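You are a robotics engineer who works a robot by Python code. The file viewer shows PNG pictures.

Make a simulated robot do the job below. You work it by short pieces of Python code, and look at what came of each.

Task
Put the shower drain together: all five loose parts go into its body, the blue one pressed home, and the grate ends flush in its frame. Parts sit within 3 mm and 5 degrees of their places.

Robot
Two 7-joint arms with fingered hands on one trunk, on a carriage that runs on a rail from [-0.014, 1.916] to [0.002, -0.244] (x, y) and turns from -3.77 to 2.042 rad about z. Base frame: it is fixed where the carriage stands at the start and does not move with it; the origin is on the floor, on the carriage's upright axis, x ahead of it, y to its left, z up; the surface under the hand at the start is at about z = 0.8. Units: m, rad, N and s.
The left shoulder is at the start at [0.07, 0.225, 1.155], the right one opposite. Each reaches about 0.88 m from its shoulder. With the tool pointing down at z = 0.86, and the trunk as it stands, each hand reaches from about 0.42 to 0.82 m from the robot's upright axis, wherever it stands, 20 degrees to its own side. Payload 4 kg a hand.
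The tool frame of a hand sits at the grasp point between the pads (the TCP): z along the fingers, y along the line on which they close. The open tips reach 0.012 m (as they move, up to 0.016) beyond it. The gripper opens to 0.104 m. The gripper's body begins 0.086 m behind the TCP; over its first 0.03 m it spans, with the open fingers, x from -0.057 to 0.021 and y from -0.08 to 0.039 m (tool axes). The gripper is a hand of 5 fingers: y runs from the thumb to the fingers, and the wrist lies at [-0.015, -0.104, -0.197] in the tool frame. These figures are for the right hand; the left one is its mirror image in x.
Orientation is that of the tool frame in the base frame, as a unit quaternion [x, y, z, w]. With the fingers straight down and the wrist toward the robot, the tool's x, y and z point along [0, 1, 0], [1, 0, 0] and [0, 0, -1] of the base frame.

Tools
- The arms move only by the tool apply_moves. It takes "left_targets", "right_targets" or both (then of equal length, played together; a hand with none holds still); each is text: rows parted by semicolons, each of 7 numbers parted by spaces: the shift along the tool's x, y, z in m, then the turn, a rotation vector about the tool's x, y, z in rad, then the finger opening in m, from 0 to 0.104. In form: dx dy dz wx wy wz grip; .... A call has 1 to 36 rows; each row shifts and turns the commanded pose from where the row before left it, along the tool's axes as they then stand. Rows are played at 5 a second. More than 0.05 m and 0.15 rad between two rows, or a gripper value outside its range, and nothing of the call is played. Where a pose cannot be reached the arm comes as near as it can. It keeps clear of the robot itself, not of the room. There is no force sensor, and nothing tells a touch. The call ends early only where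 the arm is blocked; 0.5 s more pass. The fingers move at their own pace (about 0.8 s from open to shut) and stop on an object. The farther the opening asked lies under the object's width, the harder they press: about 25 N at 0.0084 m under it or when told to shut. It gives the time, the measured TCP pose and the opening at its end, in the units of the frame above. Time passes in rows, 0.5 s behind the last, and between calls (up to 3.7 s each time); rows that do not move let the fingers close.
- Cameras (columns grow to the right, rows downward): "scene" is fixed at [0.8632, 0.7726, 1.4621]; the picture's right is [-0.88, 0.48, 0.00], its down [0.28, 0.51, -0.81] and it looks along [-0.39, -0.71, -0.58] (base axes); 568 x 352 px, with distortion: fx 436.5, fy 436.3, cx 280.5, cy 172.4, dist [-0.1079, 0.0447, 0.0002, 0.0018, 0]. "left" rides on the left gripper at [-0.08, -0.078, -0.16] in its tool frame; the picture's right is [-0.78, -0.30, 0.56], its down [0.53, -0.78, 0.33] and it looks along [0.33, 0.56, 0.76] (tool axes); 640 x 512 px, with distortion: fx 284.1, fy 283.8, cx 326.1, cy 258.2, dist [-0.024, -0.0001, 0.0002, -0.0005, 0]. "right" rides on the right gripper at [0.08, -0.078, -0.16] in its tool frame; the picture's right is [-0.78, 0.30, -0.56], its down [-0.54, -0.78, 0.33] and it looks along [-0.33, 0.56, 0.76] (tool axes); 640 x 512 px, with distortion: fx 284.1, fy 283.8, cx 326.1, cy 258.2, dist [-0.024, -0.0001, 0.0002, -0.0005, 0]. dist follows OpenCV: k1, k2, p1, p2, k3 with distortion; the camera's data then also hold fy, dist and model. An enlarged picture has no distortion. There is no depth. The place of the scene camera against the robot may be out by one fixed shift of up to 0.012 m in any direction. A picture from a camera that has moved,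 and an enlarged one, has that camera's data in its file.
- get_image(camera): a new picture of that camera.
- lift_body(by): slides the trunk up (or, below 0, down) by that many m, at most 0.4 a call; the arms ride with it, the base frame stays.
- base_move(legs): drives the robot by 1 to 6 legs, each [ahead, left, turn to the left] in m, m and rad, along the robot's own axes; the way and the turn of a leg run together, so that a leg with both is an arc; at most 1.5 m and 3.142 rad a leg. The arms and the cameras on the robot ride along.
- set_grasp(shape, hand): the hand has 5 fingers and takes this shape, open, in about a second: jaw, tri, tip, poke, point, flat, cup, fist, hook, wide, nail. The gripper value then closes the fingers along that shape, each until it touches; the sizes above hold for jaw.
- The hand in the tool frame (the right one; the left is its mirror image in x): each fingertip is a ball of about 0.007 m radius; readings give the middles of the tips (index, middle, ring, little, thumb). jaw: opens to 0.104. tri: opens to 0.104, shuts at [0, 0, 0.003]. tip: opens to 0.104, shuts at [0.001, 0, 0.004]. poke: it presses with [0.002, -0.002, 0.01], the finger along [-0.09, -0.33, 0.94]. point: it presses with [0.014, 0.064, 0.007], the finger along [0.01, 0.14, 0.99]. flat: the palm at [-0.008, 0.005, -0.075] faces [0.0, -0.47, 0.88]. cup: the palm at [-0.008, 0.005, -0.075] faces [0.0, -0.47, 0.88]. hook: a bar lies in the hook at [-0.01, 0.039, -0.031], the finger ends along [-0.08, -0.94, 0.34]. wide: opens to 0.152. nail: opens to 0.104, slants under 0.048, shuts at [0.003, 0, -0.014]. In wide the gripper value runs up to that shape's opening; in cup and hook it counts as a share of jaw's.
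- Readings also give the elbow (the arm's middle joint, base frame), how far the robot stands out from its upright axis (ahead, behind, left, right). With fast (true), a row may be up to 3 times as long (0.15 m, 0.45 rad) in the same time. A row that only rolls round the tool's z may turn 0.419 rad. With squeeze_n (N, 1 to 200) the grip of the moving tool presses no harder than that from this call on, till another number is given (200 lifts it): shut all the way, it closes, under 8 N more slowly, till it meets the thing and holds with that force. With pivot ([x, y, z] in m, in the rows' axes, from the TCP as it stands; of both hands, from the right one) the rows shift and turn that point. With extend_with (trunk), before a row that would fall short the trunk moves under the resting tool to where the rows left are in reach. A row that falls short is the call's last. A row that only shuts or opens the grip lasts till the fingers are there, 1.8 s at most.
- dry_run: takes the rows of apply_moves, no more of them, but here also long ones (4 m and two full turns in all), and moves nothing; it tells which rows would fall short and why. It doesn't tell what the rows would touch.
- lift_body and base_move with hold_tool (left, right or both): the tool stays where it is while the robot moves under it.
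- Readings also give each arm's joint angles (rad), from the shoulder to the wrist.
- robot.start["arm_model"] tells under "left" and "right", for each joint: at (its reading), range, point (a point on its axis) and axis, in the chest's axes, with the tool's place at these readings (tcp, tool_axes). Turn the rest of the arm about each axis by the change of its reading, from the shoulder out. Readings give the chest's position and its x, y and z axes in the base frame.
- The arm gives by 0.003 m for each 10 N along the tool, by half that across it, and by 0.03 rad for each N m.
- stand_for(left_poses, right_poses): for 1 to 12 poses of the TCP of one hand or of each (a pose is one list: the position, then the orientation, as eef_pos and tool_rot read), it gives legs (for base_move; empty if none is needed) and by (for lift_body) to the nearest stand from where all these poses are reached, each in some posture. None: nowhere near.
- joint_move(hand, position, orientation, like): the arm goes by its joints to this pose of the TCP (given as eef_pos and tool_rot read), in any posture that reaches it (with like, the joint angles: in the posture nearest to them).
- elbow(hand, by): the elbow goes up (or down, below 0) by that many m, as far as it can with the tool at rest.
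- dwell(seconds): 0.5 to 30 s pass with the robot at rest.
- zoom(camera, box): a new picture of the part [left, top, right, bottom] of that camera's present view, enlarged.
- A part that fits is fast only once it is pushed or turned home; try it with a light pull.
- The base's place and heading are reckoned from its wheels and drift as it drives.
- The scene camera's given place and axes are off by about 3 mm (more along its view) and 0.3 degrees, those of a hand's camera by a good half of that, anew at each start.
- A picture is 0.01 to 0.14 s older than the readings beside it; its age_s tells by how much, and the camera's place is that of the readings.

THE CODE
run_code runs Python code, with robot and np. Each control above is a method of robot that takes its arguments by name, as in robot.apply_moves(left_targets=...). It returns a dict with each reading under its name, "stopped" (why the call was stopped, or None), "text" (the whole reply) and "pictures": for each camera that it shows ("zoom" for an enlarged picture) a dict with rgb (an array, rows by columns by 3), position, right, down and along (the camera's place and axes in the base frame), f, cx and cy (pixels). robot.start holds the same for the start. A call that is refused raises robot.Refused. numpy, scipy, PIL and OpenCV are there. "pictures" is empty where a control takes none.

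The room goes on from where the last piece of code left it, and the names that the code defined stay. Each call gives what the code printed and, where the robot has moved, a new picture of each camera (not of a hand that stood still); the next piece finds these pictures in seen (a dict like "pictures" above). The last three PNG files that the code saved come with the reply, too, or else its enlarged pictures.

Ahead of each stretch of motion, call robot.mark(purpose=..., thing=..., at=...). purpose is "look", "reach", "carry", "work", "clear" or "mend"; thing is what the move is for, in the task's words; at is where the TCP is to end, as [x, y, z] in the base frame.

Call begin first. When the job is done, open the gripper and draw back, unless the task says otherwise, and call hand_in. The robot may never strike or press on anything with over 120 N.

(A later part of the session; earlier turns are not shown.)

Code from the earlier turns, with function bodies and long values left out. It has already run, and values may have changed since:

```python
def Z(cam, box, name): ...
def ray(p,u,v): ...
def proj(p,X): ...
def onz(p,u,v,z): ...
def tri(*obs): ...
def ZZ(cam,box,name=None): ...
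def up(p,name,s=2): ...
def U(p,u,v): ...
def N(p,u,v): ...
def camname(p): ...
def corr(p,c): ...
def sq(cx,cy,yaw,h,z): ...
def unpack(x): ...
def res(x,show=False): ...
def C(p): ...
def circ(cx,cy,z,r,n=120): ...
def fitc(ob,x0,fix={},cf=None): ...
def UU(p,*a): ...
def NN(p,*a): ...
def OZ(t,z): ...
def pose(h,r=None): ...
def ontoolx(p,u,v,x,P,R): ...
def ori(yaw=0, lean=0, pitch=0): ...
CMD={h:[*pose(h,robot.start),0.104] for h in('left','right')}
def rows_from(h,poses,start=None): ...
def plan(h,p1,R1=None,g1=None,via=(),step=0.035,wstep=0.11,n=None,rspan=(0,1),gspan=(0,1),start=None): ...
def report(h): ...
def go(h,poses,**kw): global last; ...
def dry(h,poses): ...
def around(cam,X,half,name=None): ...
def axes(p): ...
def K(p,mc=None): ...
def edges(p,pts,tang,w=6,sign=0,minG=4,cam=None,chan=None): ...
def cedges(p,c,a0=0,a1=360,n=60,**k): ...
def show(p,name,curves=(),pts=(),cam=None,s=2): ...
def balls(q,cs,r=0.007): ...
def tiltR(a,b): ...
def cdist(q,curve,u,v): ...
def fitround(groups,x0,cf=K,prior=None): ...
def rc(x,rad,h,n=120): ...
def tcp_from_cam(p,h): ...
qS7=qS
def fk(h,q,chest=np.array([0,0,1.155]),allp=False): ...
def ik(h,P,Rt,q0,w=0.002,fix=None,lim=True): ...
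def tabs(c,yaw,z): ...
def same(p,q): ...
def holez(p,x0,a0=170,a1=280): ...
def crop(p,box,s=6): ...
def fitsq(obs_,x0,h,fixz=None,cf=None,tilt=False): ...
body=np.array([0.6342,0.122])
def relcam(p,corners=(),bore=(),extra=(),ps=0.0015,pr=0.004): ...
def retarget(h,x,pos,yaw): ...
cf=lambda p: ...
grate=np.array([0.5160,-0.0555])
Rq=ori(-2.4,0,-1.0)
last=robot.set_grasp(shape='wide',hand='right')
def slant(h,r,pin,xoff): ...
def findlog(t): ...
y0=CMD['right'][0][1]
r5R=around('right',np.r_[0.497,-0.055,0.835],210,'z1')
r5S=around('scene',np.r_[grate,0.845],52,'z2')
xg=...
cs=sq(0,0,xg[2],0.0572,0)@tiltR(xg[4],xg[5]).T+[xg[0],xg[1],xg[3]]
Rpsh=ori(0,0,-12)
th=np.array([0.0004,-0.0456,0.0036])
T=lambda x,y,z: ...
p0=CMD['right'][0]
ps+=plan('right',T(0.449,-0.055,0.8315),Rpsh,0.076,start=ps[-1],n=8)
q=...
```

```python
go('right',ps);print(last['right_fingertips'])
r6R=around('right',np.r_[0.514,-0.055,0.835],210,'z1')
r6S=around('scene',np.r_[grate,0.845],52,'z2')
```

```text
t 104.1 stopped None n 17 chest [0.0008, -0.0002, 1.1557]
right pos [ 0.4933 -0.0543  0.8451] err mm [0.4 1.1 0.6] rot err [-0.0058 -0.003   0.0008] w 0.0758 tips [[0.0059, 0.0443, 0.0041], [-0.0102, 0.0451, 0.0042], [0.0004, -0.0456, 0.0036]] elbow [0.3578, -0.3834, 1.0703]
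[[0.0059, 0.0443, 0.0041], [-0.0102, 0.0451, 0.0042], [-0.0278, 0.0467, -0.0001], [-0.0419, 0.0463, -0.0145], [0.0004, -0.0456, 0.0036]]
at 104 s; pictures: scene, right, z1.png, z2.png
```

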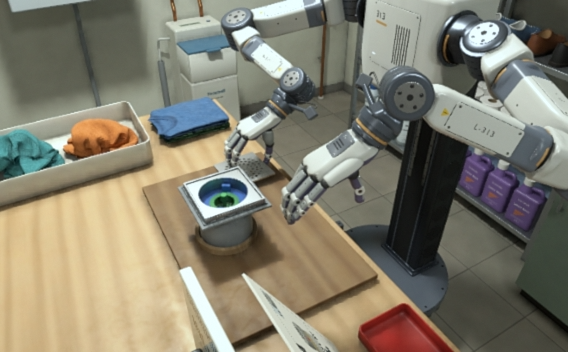

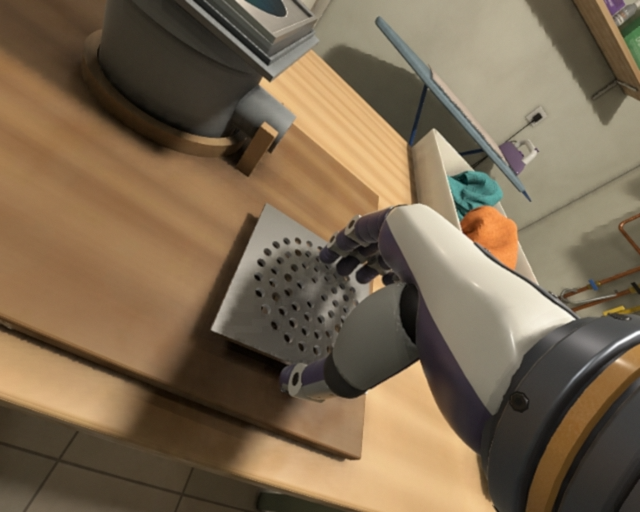

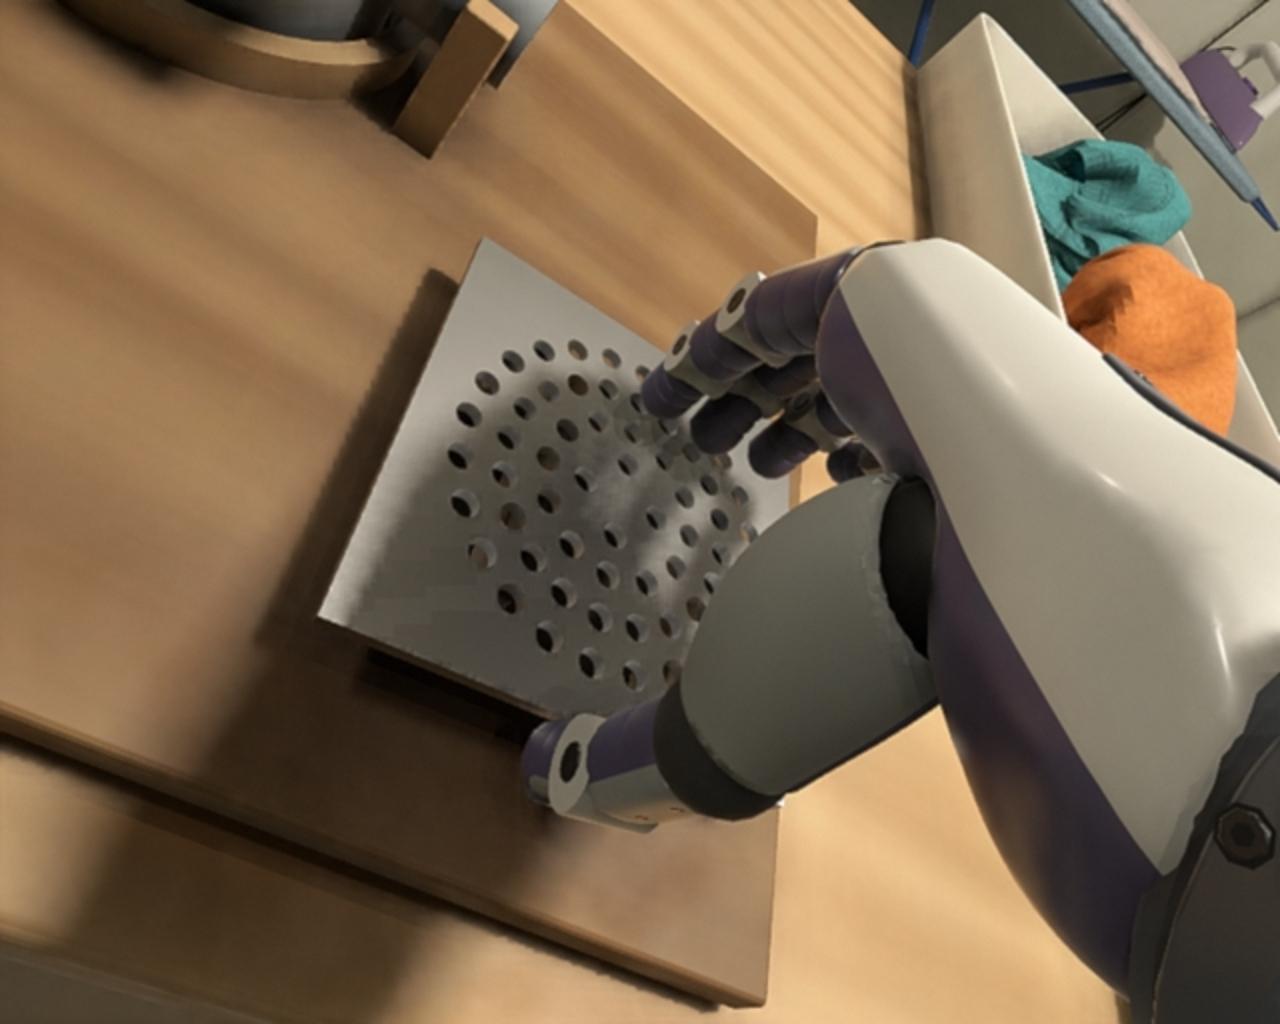

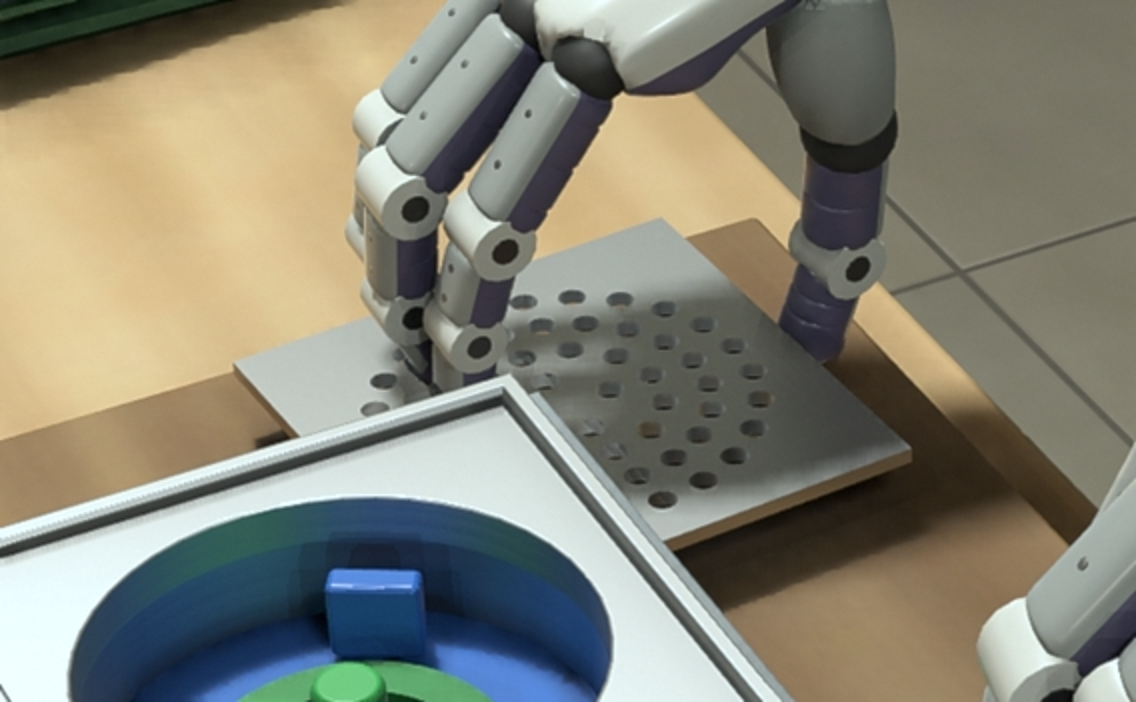

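```python
xg=fitsq([(3,0,0,U(r6R,484,236)),(2,0,0,U(r6R,318,615)),(2,0,0,U(r6S,911,448)),(1,0,0,U(r6S,661,218)),(0,0,0,U(r6S,233,363))],[0.51,-0.055,0.04,0.835,0,0],0.0572,None,K,tilt=True)
grate=xg[:2].copy();gy=np.degrees(xg[2]);Rq=ori(gy,0,-3.9)
pq=np.r_[grate,0]+0.005*Rq[:,0];pq[2]=0.8287;print(pq,gy)
p0,Ra,g0=CMD['right']
ps=plan('right',pq,Rq,0.126,via=[np.r_[pq[:2]-[0.003,0],0.846]],n=7,gspan=(0,0.62),rspan=(0.1,1))
ty=lambda g:np.interp(g,[0.076,0.104,0.13],[0.045,0.059,0.072]);tz=lambda g:np.interp(g,[0.076,0.104,0.13],[0.004,0.003,-0.005])
for q in ps: print(round(q[2],3),(q[0]+q[1]@[0,-ty(q[2]),tz(q[2])]).round(4),(q[0]+q[1]@[-0.01,ty(q[2]),tz(q[2])]).round(4))
```

```text
sq [ 0.514  -0.0511  0.0773  0.8348 -0.0054 -0.0012] yaw deg 4.43 tilt [-0.31 -0.07] rms 0.83
[ 0.5137 -0.0461  0.8287] 4.431649744274086
0.08 [ 0.449  -0.0546  0.831 ] [ 0.5413 -0.0646  0.8506]
0.093 [ 0.4468 -0.0528  0.8309] [ 0.5523 -0.0618  0.8513]
0.109 [ 0.4437 -0.0514  0.8316] [ 0.565  -0.0582  0.8514]
0.124 [ 0.4398 -0.0507  0.834 ] [ 0.5769 -0.0548  0.8521]
0.126 [ 0.4418 -0.0506  0.8318] [ 0.5815 -0.0524  0.846 ]
0.126 [ 0.4434 -0.0512  0.8288] [ 0.5834 -0.051   0.8395]
0.126 [ 0.4438 -0.0515  0.8277] [ 0.5838 -0.0507  0.8372]
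at 104 s; pictures: none, as the robot has not moved
```

```python
ps+=[(pq,Rq,0.118),(pq,Rq,0.107),(pq,Rq,0.107)]
go('right',ps);print(last['right_fingertips'])
r7R=around('right',np.r_[grate,0.835],210,'z1')
r7S=around('scene',np.r_[0.516,-0.0555,0.845],52,'z2')
```

```text
t 107.6 stopped None n 10 chest [0.0002, -0.0004, 1.1568]
right pos [ 0.5144 -0.0446  0.8367] err mm [0.7 1.5 8. ] rot err [ 0.0039 -0.0224 -0.0008] w 0.081 tips [[0.0054, 0.0516, 0.0041], [-0.0107, 0.0551, 0.003], [0.0001, -0.034, 0.0037]] elbow [0.3626, -0.3859, 1.0812]
[[0.0054, 0.0516, 0.0041], [-0.0107, 0.0551, 0.003], [-0.0281, 0.0561, 0.0006], [-0.0431, 0.0563, -0.0189], [0.0001, -0.034, 0.0037]]
at 108 s; pictures: scene, right, z1.png, z2.png
```

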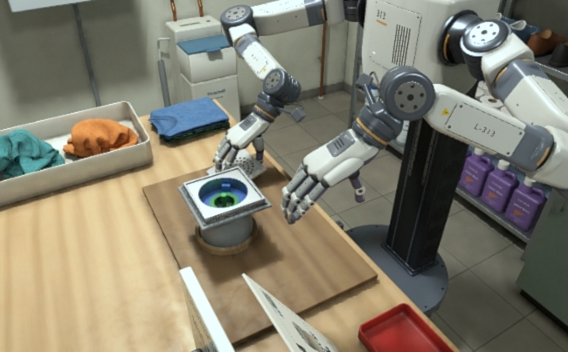

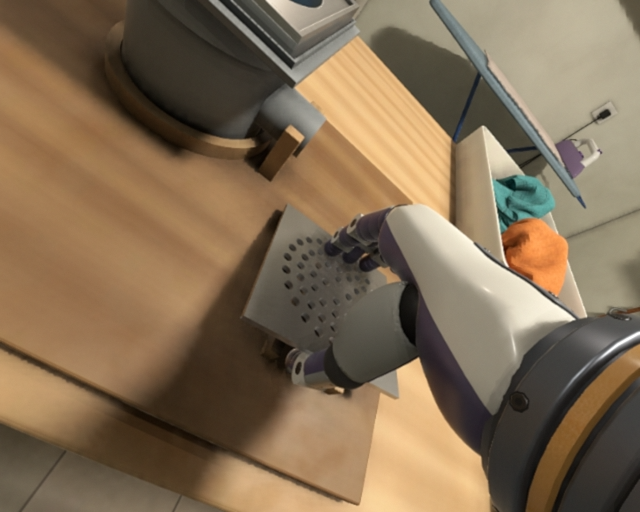

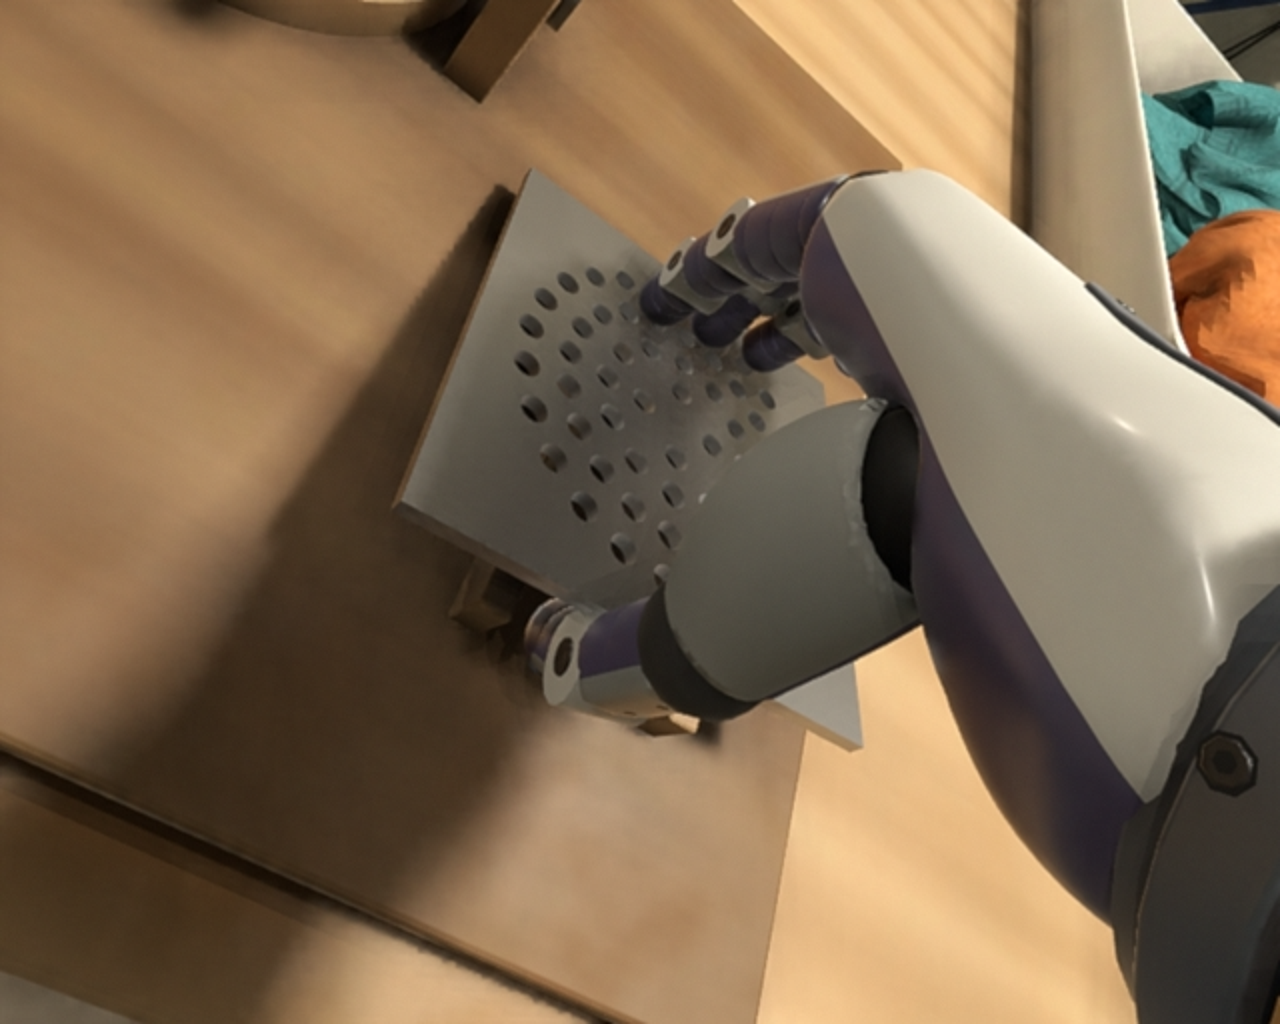

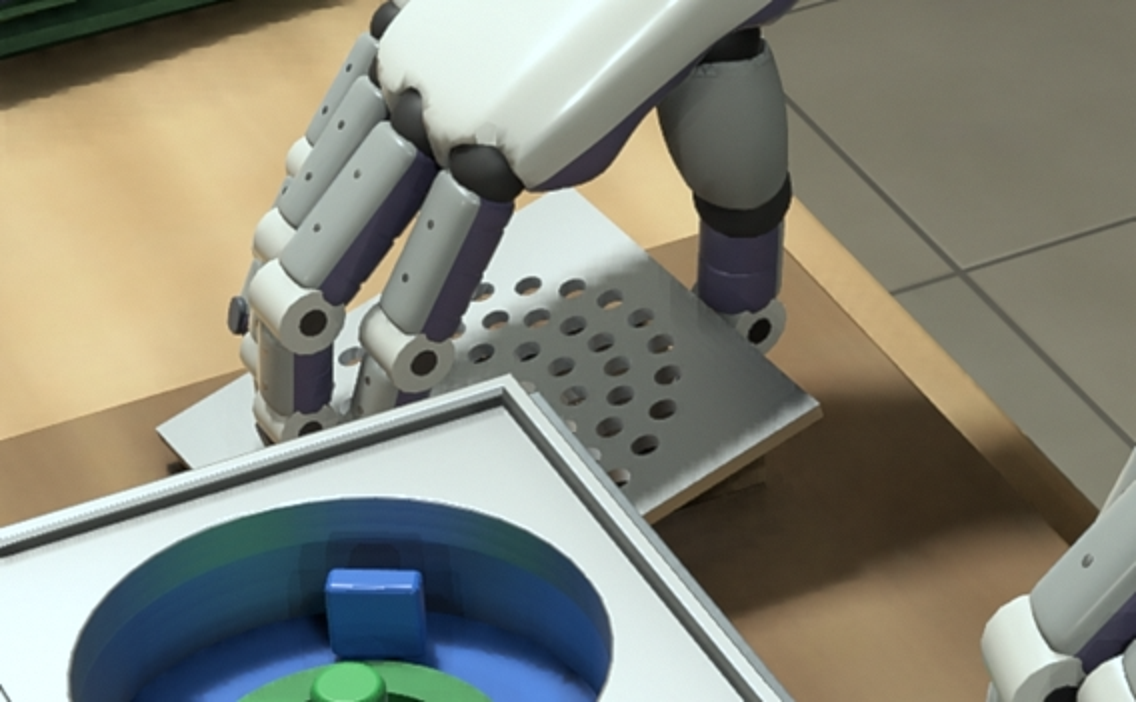

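```python
xg=fitsq([(3,0,0,U(r7R,532,168)),(2,0,0,U(r7R,402,501)),(1,0,0,U(r7R,864,745)),(2,0,0,U(r7S,821,402)),(1,0,0,U(r7S,573,186)),(0,0,0,U(r7S,156,428))],[0.53,-0.055,0.04,0.84,0,0.2],0.0572,None,K,tilt=True)
cs=sq(0,0,xg[2],0.0572,0)@tiltR(xg[4],xg[5]).T+[xg[0],xg[1],xg[3]];print(cs)
P,R=pose('right');print(np.array(last['right_fingertips'])@R.T+P)
q=K(r7R)
for uv in((449,612),(480,628),(650,735),(697,733)): print(onz(q,*U(r7R,*uv)[1:],0.831))
ql=np.array(last['left_joint angles']);qr=np.array(last['right_joint angles'])
for nm,c_,z in(('pick',np.array([0.535,-0.05]),0.832),('up',np.array([0.535,-0.05]),0.97),('place',body,0.94)):
    for h,s,q0 in(('left',1,ql),('right',-1,qr)):
        q_,e=ik(h,np.r_[c_+[0,s*0.064],z],ori(0,-25*s),q0);print(nm,h,q_.round(2),round(e,4),fk(h,q_,allp=True)[2][[3,5]].round(3).tolist())
```

```text
sq [ 0.5355 -0.0515  0.0895  0.84    0.0084  0.2424] yaw deg 5.13 tilt [ 0.48 13.89] rms 1.65
[[ 0.5957 -0.1032  0.8247]
 [ 0.4851 -0.1136  0.8519]
 [ 0.4753  0.0003  0.8553]
 [ 0.5859  0.0107  0.8281]]
[[ 0.5656 -0.0353  0.8373]
 [ 0.5702 -0.0511  0.8387]
 [ 0.5723 -0.0684  0.8411]
 [ 0.5719 -0.0835  0.8605]
 [ 0.481  -0.047   0.8299]]
[ 0.472  -0.0235  0.831 ]
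[ 0.4725 -0.0307  0.831 ]
[ 0.4717 -0.0756  0.831 ]
[ 0.4773 -0.0871  0.831 ]
pick left [ 0.61  0.47 -0.88  1.94  0.44 -1.25  1.17] 0.0 [[0.259, 0.364, 0.908], [0.431, 0.111, 1.004]]
pick right [ 1.24  0.92 -1.65  2.    0.64 -0.78  1.58] 0.0 [[0.28, -0.483, 1.082], [0.431, -0.211, 1.004]]
up left [ 0.93  0.48 -0.86  2.05  0.69 -1.51  1.27] 0.0 [[0.326, 0.368, 0.982], [0.431, 0.111, 1.142]]
up right [ 1.45  0.96 -1.47  2.11  1.01 -1.01  1.42] 0.0 [[0.279, -0.493, 1.131], [0.431, -0.211, 1.142]]
place left [ 0.91  0.77 -0.74  1.7   1.02 -1.17  0.8 ] 0.0 [[0.278, 0.453, 1.011], [0.53, 0.283, 1.112]]
place right [ 1.38  0.36 -1.44  1.56  0.88 -1.05  1.45] 0.0 [[0.39, -0.327, 1.097], [0.53, -0.039, 1.112]]
at 108 s; pictures: none, as the robot has not moved
```

```python
robot.mark(purpose='mend',thing='grate',at=[0.514,-0.046,0.858])
p,Rk,g=CMD['right']
ps=[(p+[0,0,0.005],Rk,0.112),(p+[0,0,0.010],Rk,0.112),(p+[0,0,0.013],Rk,0.112),(p+[0,0,0.014],Rk,0.112)]
go('right',ps);print(last['right_fingertips'])
r8R=around('right',np.r_[0.535,-0.051,0.835],210,'z1')
r8S=around('scene',np.r_[0.516,-0.0555,0.845],52,'z2')
```

```text
t 108.8 stopped None n 4 chest [0.0001, -0.0003, 1.1567]
right pos [ 0.5142 -0.0446  0.8449] err mm [0.5 1.5 2.2] rot err [-0.0012 -0.0013  0.0004] w 0.1131 tips [[0.0057, 0.0629, 0.0012], [-0.0102, 0.0631, 0.0022], [0.0002, -0.0643, -0.0013]] elbow [0.3638, -0.3853, 1.0858]
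[[0.0057, 0.0629, 0.0012], [-0.0102, 0.0631, 0.0022], [-0.0284, 0.0634, -0.0018], [-0.041, 0.0537, -0.0181], [0.0002, -0.0643, -0.0013]]
at 109 s; pictures: scene, right, z1.png, z2.png
```

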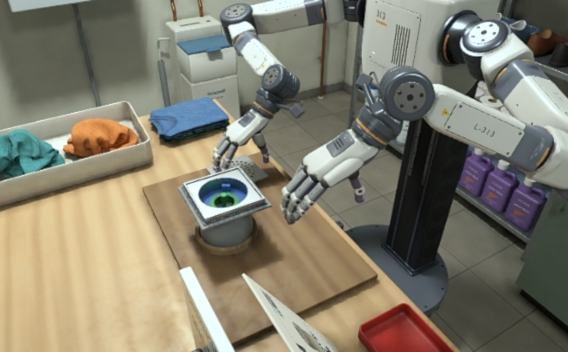

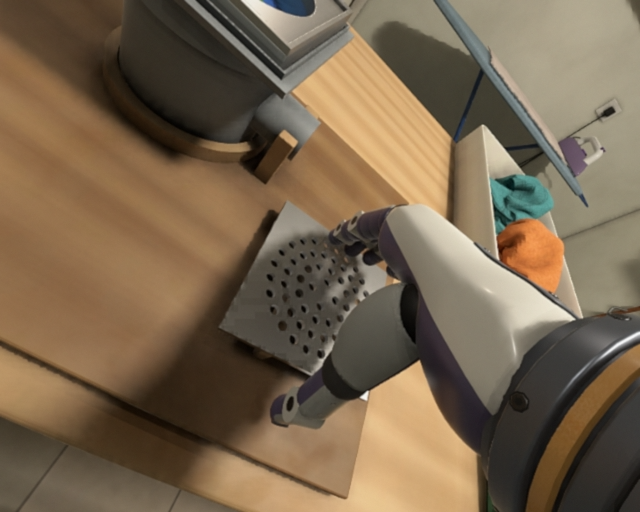

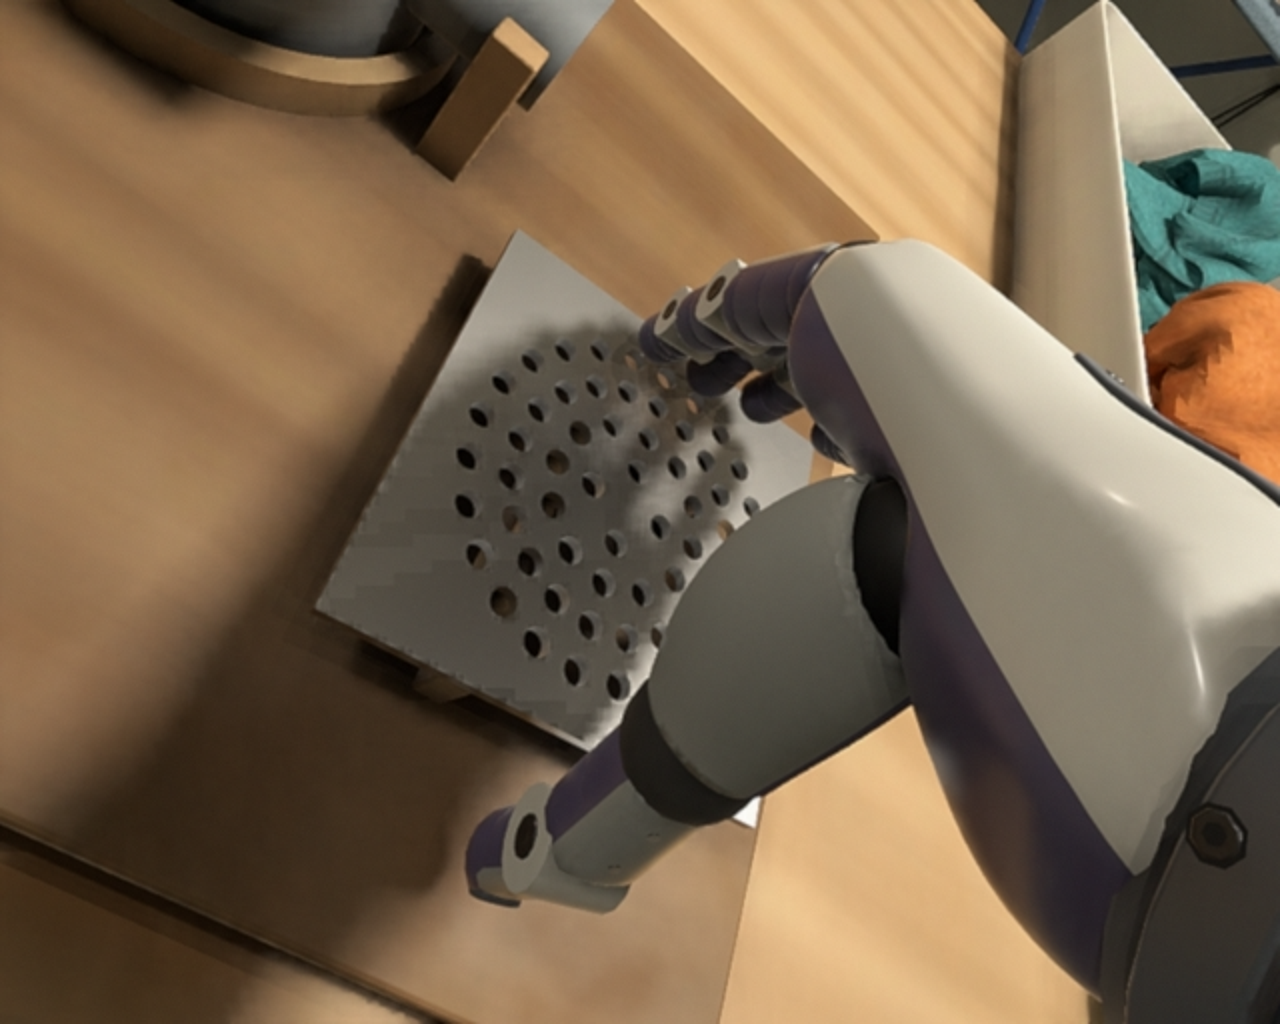

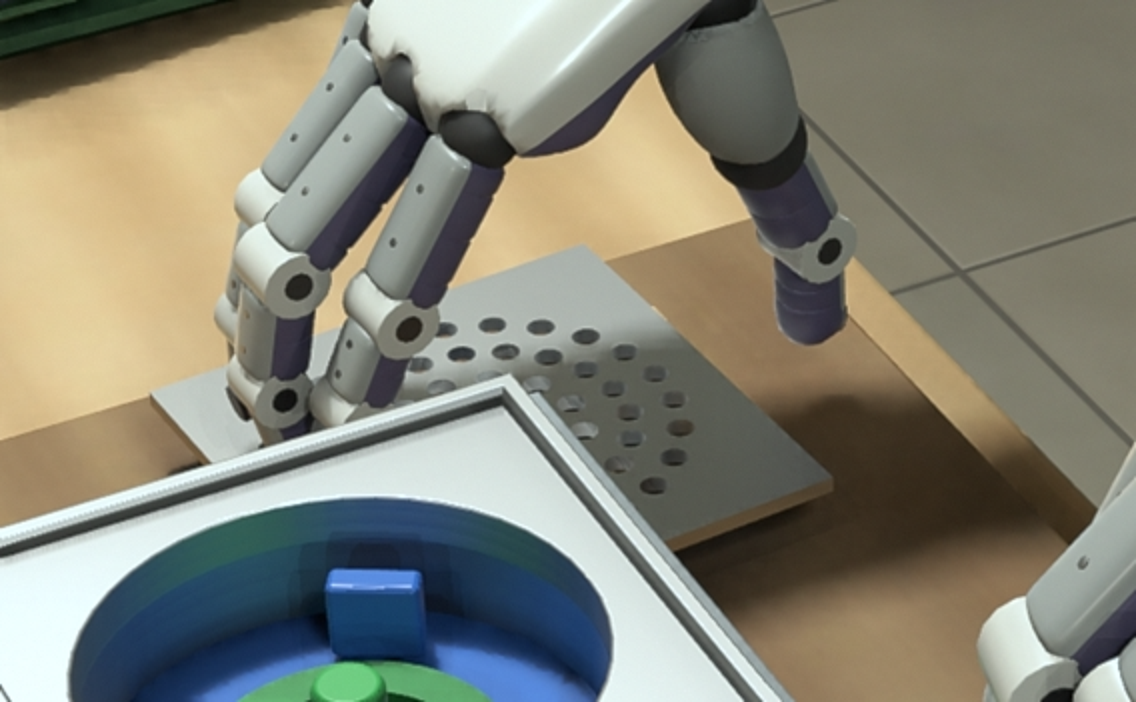

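```python
import inspect
s0=robot.get_image(camera='scene')['pictures']['scene'];up(s0,'a0')
r0=robot.get_image(camera='right')['pictures']['right'];up(r0,'a1')
l0=robot.get_image(camera='left')['pictures']['left'];up(l0,'a2')
```

```text
at 109 s; pictures: a0.png, a1.png, a2.png
```

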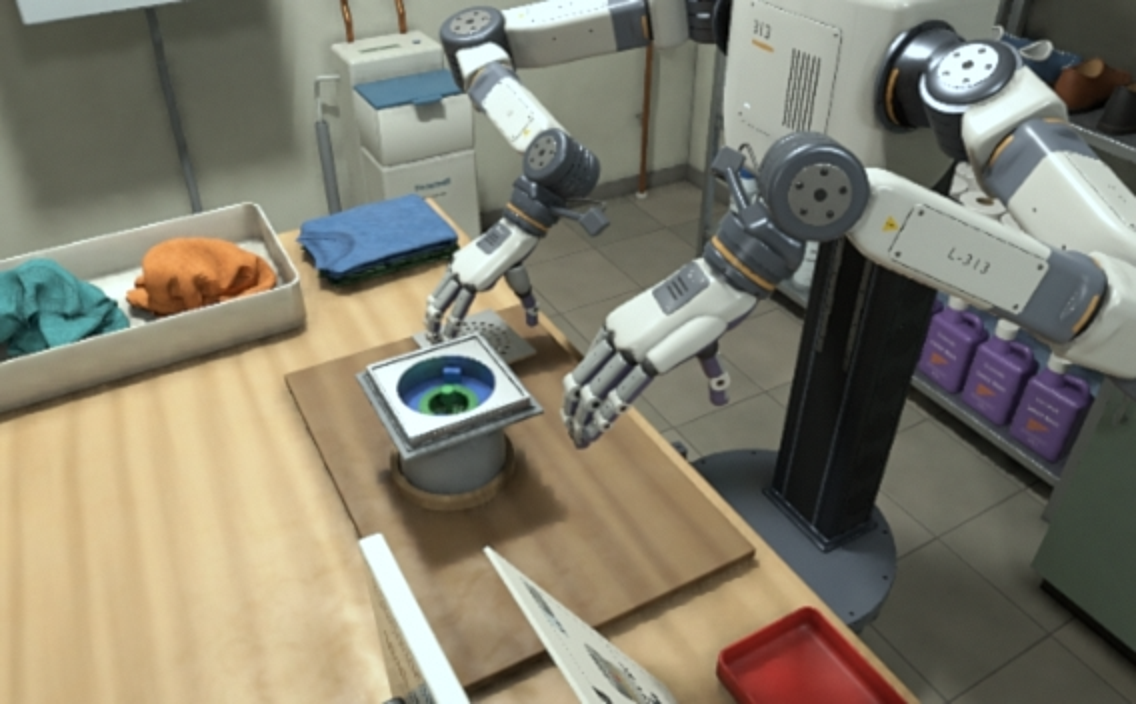

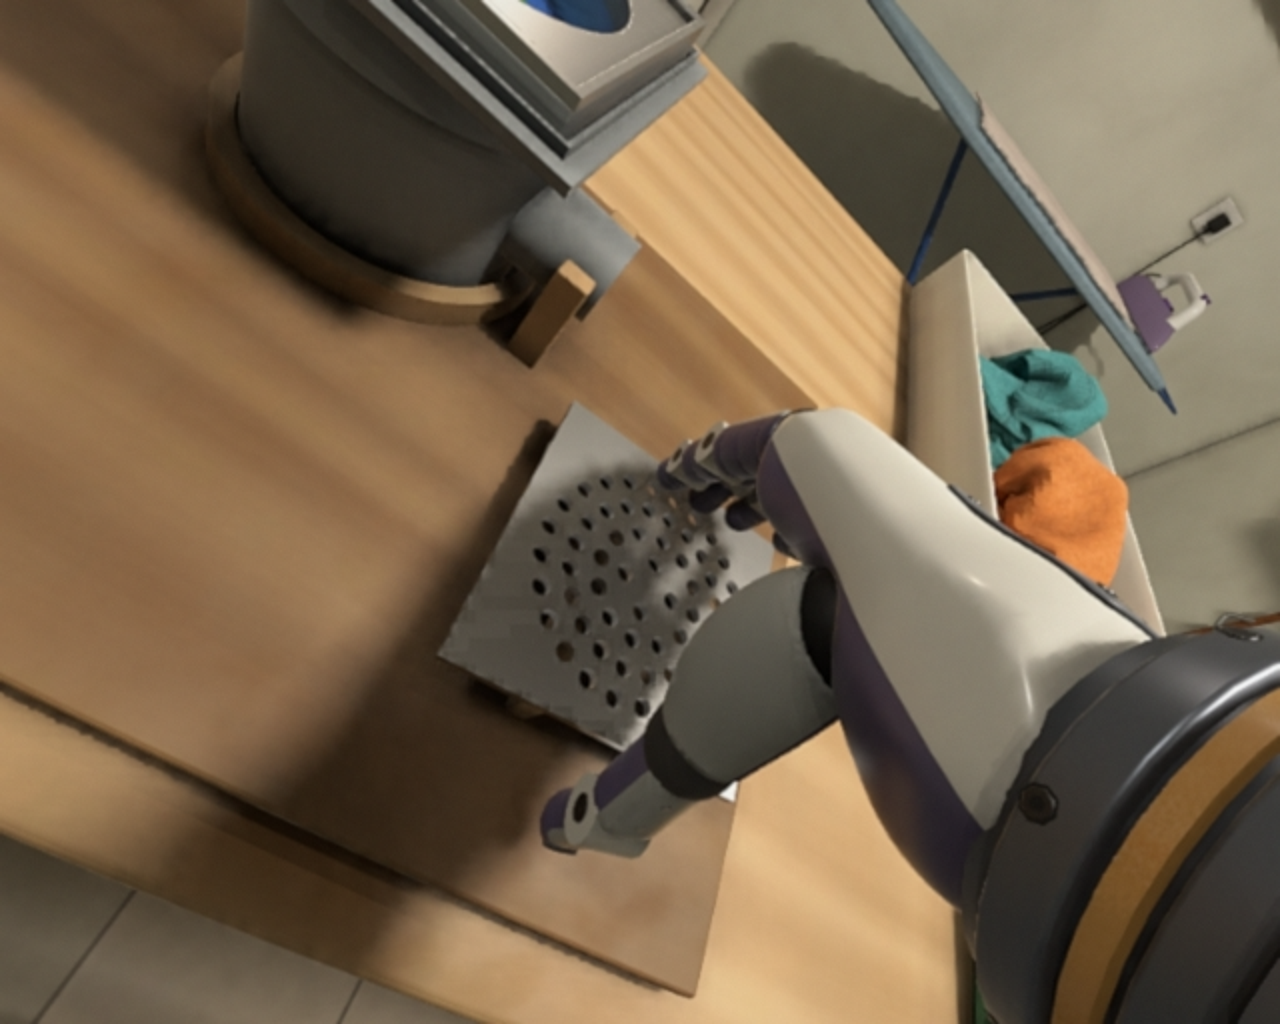

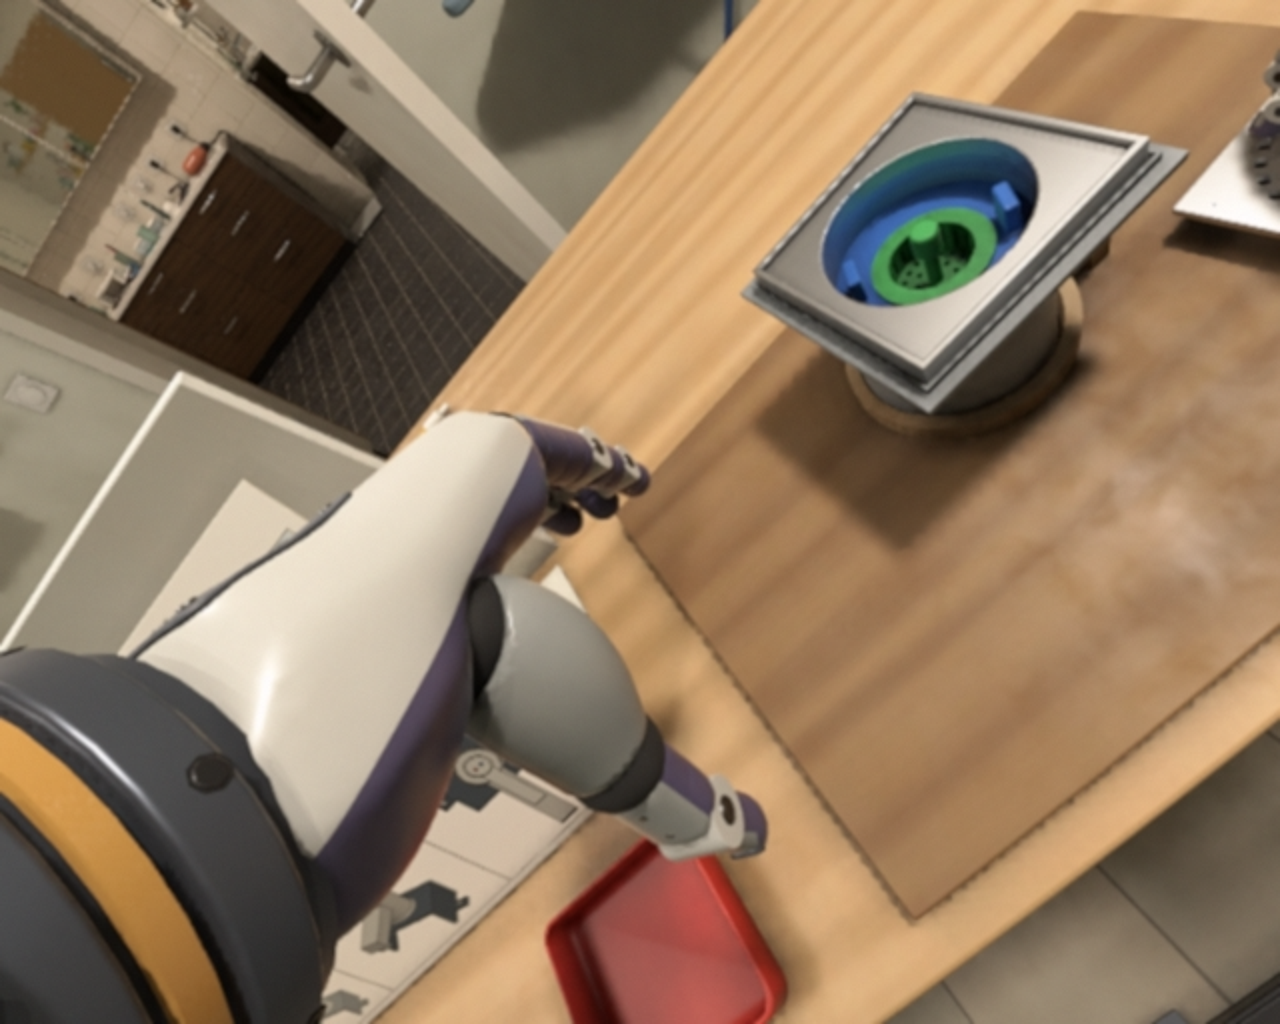

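```python
r9R=around('right',[0.535,-0.051,0.8346],125,'a0')
r9S=around('scene',[0.535,-0.051,0.8346],50,'a1')
r9L=around('left',[0.56,-0.01,0.8346],70,'a2')
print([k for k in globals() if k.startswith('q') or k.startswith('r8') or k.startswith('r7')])
```

```text
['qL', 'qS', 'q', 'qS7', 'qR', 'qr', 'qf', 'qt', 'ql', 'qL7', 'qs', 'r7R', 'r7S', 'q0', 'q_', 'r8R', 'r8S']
at 109 s; pictures: a0.png, a1.png, a2.png
```

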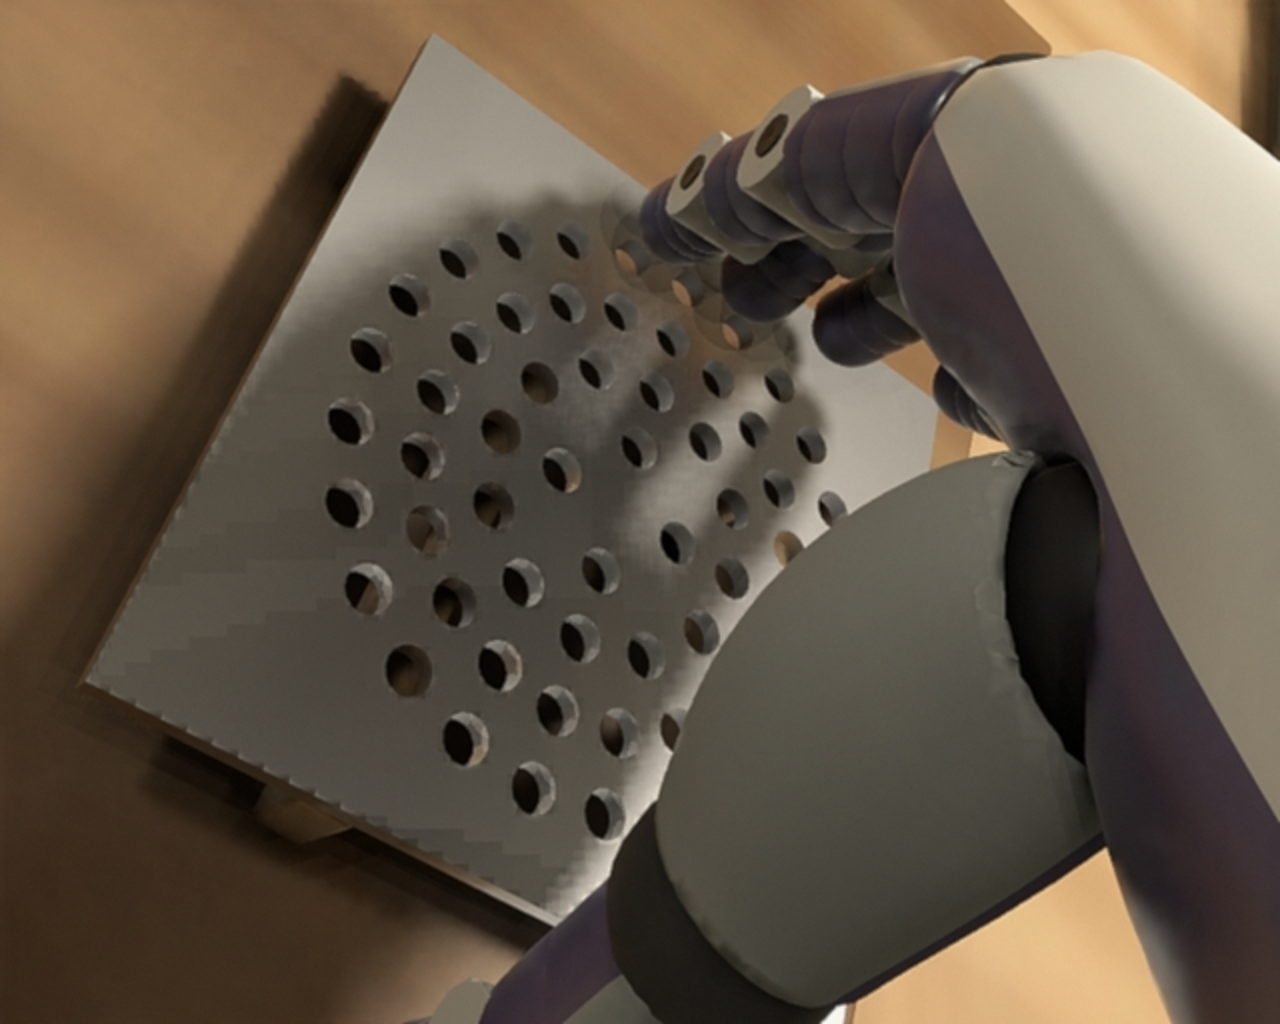

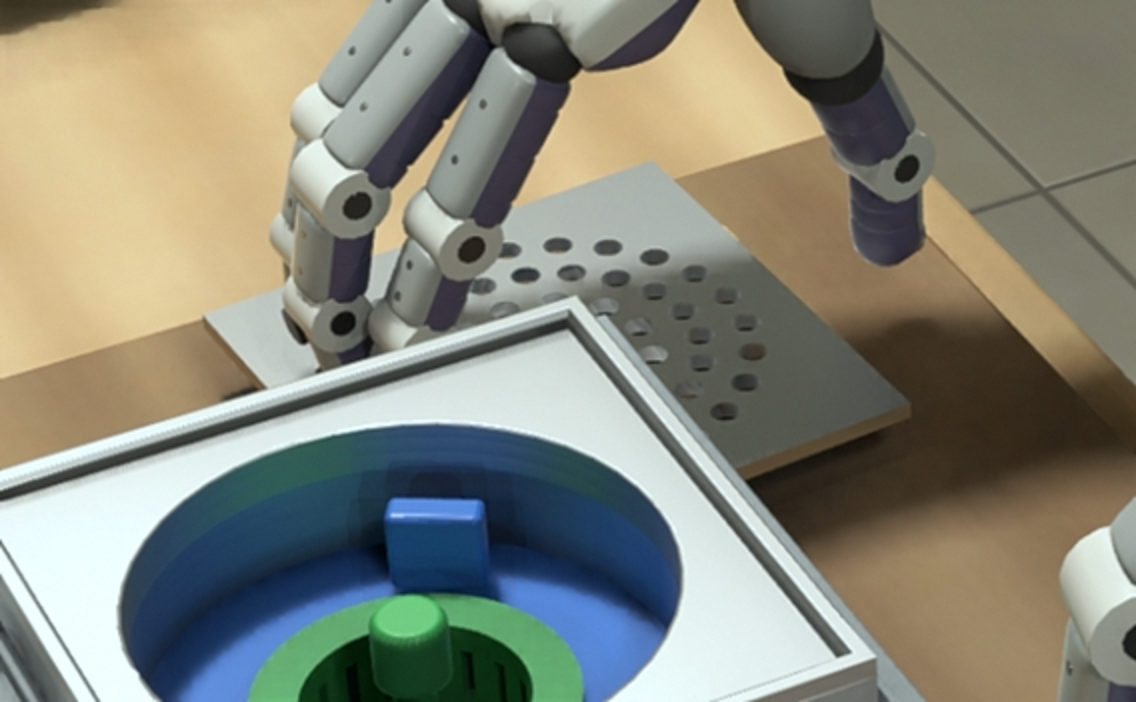

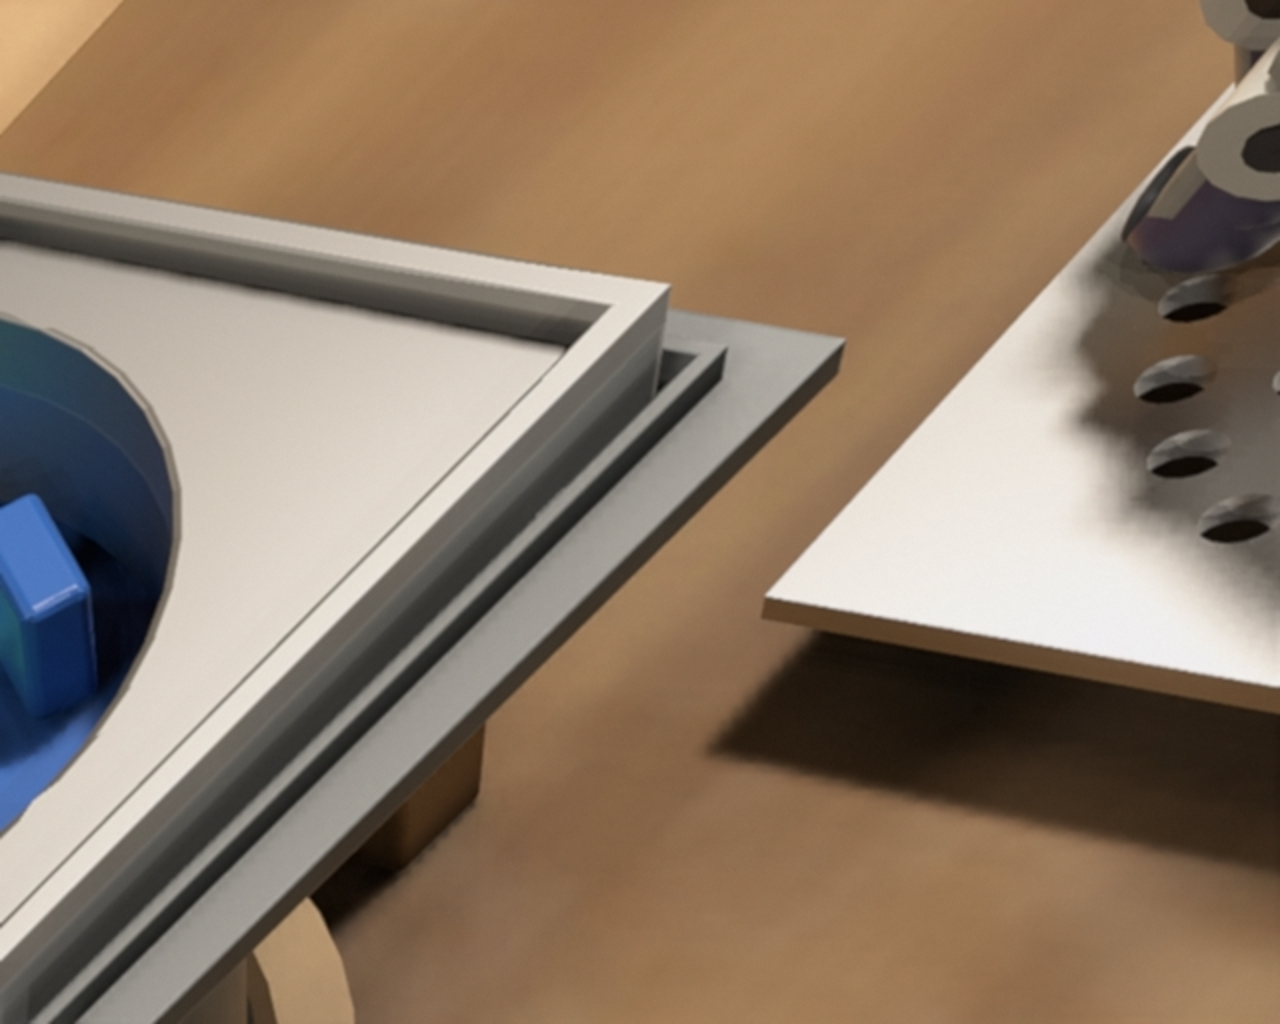

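```python
cf=lambda p: same(p,qS7) if p['cam']=='scene' else K(p)
og=[(3,0,0,U(r9R,434,34)),(2,0,0,U(r9R,85,682)),(2,0,0,U(r9S,909,402)),(1,0,0,U(r9S,652,162)),(0,0,0,U(r9S,204,317)),(3,0,0,U(r9L,766,597))]
xg=fitsq(og,[0.535,-0.051,0.08,0.8346,0,0],0.0572,None,cf,tilt=True)
xg2=fitsq(og,[0.535,-0.051,0.08,0.8346,0,0],0.0572,0.8346,cf,tilt=False)
print(sq(xg2[0],xg2[1],xg2[2],0.0572,0.8346))
for i,_,_,(p,u,v) in og: print(i,p['cam'],onz(cf(p),u,v,0.8346))
P,R=pose('right')
print([ (P+R@np.array(t)).round(4) for t in last['right_fingertips']])
```

```text
sq [ 0.5338 -0.0498  0.0808  0.8342  0.0007  0.    ] yaw deg 4.63 tilt [0.04 0.  ] rms 1.75
sq [ 0.5338 -0.0496  0.0823  0.8346  0.      0.    ] yaw deg 4.71 tilt [0. 0.] rms 1.8
[[ 0.5955 -0.1019  0.8346]
 [ 0.4815 -0.1113  0.8346]
 [ 0.4721  0.0027  0.8346]
 [ 0.5861  0.0121  0.8346]]
3 right [0.5864 0.0119 0.8346]
2 right [0.4722 0.0033 0.8346]
2 scene [0.4735 0.0022 0.8346]
1 scene [ 0.4825 -0.111   0.8346]
0 scene [ 0.5964 -0.1015  0.8346]
3 left [0.5851 0.0123 0.8346]
[array([ 0.5764, -0.034 ,  0.848 ]), array([ 0.5779, -0.0499,  0.8471]), array([ 0.5793, -0.068 ,  0.8511]), array([ 0.5695, -0.0814,  0.8667]), array([ 0.4501, -0.0494,  0.8417])]
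at 109 s; pictures: none, as the robot has not moved
```

```python
Rp=ori(0.4,0,9)
mid_tip=np.array([-0.003,0.0568,0.0035])   # between index and middle
def tcp_for(x,y,z,R=Rp): return np.array([x,y,z])-R@mid_tip
bias=pose('right')[0]-CMD['right'][0];print('bias',bias)
A=tcp_for(0.608,-0.050,0.8328)-[0,0.001,0.0015]
B=tcp_for(0.5725,-0.050,0.8328)-[0,0.001,0.0015]
print(A,B)
p1=plan('right',A,Rp,0.10,via=[[0.515,-0.046,0.868],[A[0]+0.008,A[1],0.875]],n=7,rspan=(0,0.6),gspan=(0.2,0.7))
p2=plan('right',B,Rp,0.10,n=6,start=[A,Rp,0.10])
for q,Q,g in p1+p2:
    e=(g-0.10)/2
    print(q.round(4),'mid',(q+Q@np.array([-0.011,0.057+e,0.004])).round(4),'thumb',(q+Q@np.array([0,-0.057-e,0.002])).round(4))
dry('right',p1+[p1[-1]]+p2)
```

```text
bias [0.0005 0.0015 0.0022]
[ 0.5524 -0.0484  0.8436] [ 0.5169 -0.0484  0.8436]
[ 0.5142 -0.0461  0.8463] mid [ 0.5779 -0.0526  0.8453] thumb [ 0.4515 -0.0506  0.8412]
[ 0.5191 -0.0463  0.8557] mid [ 0.5823 -0.054   0.8508] thumb [ 0.4564 -0.0496  0.8545]
[ 0.5294 -0.0468  0.8627] mid [ 0.5897 -0.056   0.8536] thumb [ 0.4689 -0.0486  0.8658]
[ 0.5417 -0.0475  0.8643] mid [ 0.5987 -0.0581  0.8514] thumb [ 0.4838 -0.0479  0.8713]
[ 0.5518 -0.0482  0.8577] mid [ 0.6075 -0.0588  0.8448] thumb [ 0.4952 -0.0486  0.8646]
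[ 0.5531 -0.0484  0.8472] mid [ 0.6089 -0.059   0.8343] thumb [ 0.4965 -0.0488  0.8541]
[ 0.5524 -0.0484  0.8436] mid [ 0.6082 -0.059   0.8308] thumb [ 0.4958 -0.0488  0.8506]
[ 0.5499 -0.0484  0.8436] mid [ 0.6056 -0.059   0.8308] thumb [ 0.4933 -0.0488  0.8506]
[ 0.5423 -0.0484  0.8436] mid [ 0.598  -0.059   0.8308] thumb [ 0.4857 -0.0488  0.8506]
[ 0.5347 -0.0484  0.8436] mid [ 0.5904 -0.059   0.8308] thumb [ 0.4781 -0.0488  0.8506]
[ 0.5271 -0.0484  0.8436] mid [ 0.5828 -0.059   0.8308] thumb [ 0.4705 -0.0488  0.8506]
[ 0.5195 -0.0484  0.8436] mid [ 0.5752 -0.059   0.8308] thumb [ 0.4629 -0.0488  0.8506]
[ 0.5169 -0.0484  0.8436] mid [ 0.5727 -0.059   0.8308] thumb [ 0.4603 -0.0488  0.8506]
every row is in reach
right fingertips at the last pose, as now bent (base frame): [[0.58, -0.042, 0.834], [0.579, -0.059, 0.833], [0.58, -0.076, 0.837], [0.574, -0.089, 0.854], [0.454, -0.048, 0.856]]
at 109 s; pictures: scene
```

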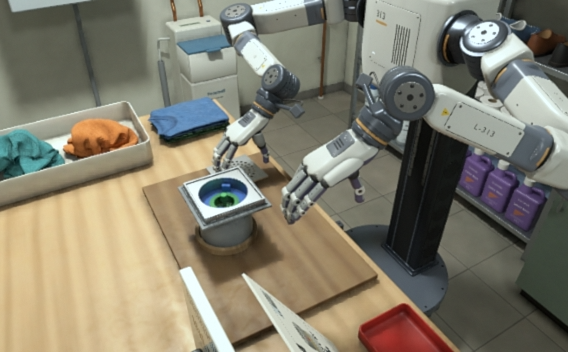

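```python
robot.mark(purpose='mend',thing='grate',at=B.round(4).tolist())
go('right',p1+[p1[-1]]+p2)
P,R=pose('right')
print([ (P+R@np.array(t)).round(4) for t in last['right_fingertips']])
r10R=around('right',[0.508,-0.05,0.8346],150,'a0')
r10S=around('scene',[0.508,-0.05,0.8346],50,'a1')
```

```text
t 112.0 stopped None n 14 chest [-0.0003, 0.0006, 1.1526]
right pos [ 0.518  -0.0489  0.8442] err mm [ 1.1 -0.5  0.6] rot err [ 0.0005 -0.0042 -0.0013] w 0.0995 tips [[0.0063, 0.0567, 0.0022], [-0.0107, 0.0577, 0.004], [0.0001, -0.0587, 0.0026]] elbow [0.373, -0.3742, 1.0997]
[array([ 0.5737, -0.0423,  0.8334]), array([ 0.5745, -0.0593,  0.8315]), array([ 0.5754, -0.0764,  0.8337]), array([ 0.5766, -0.0915,  0.8535]), array([ 0.4596, -0.0491,  0.8506])]
at 112 s; pictures: scene, right, a0.png, a1.png
```

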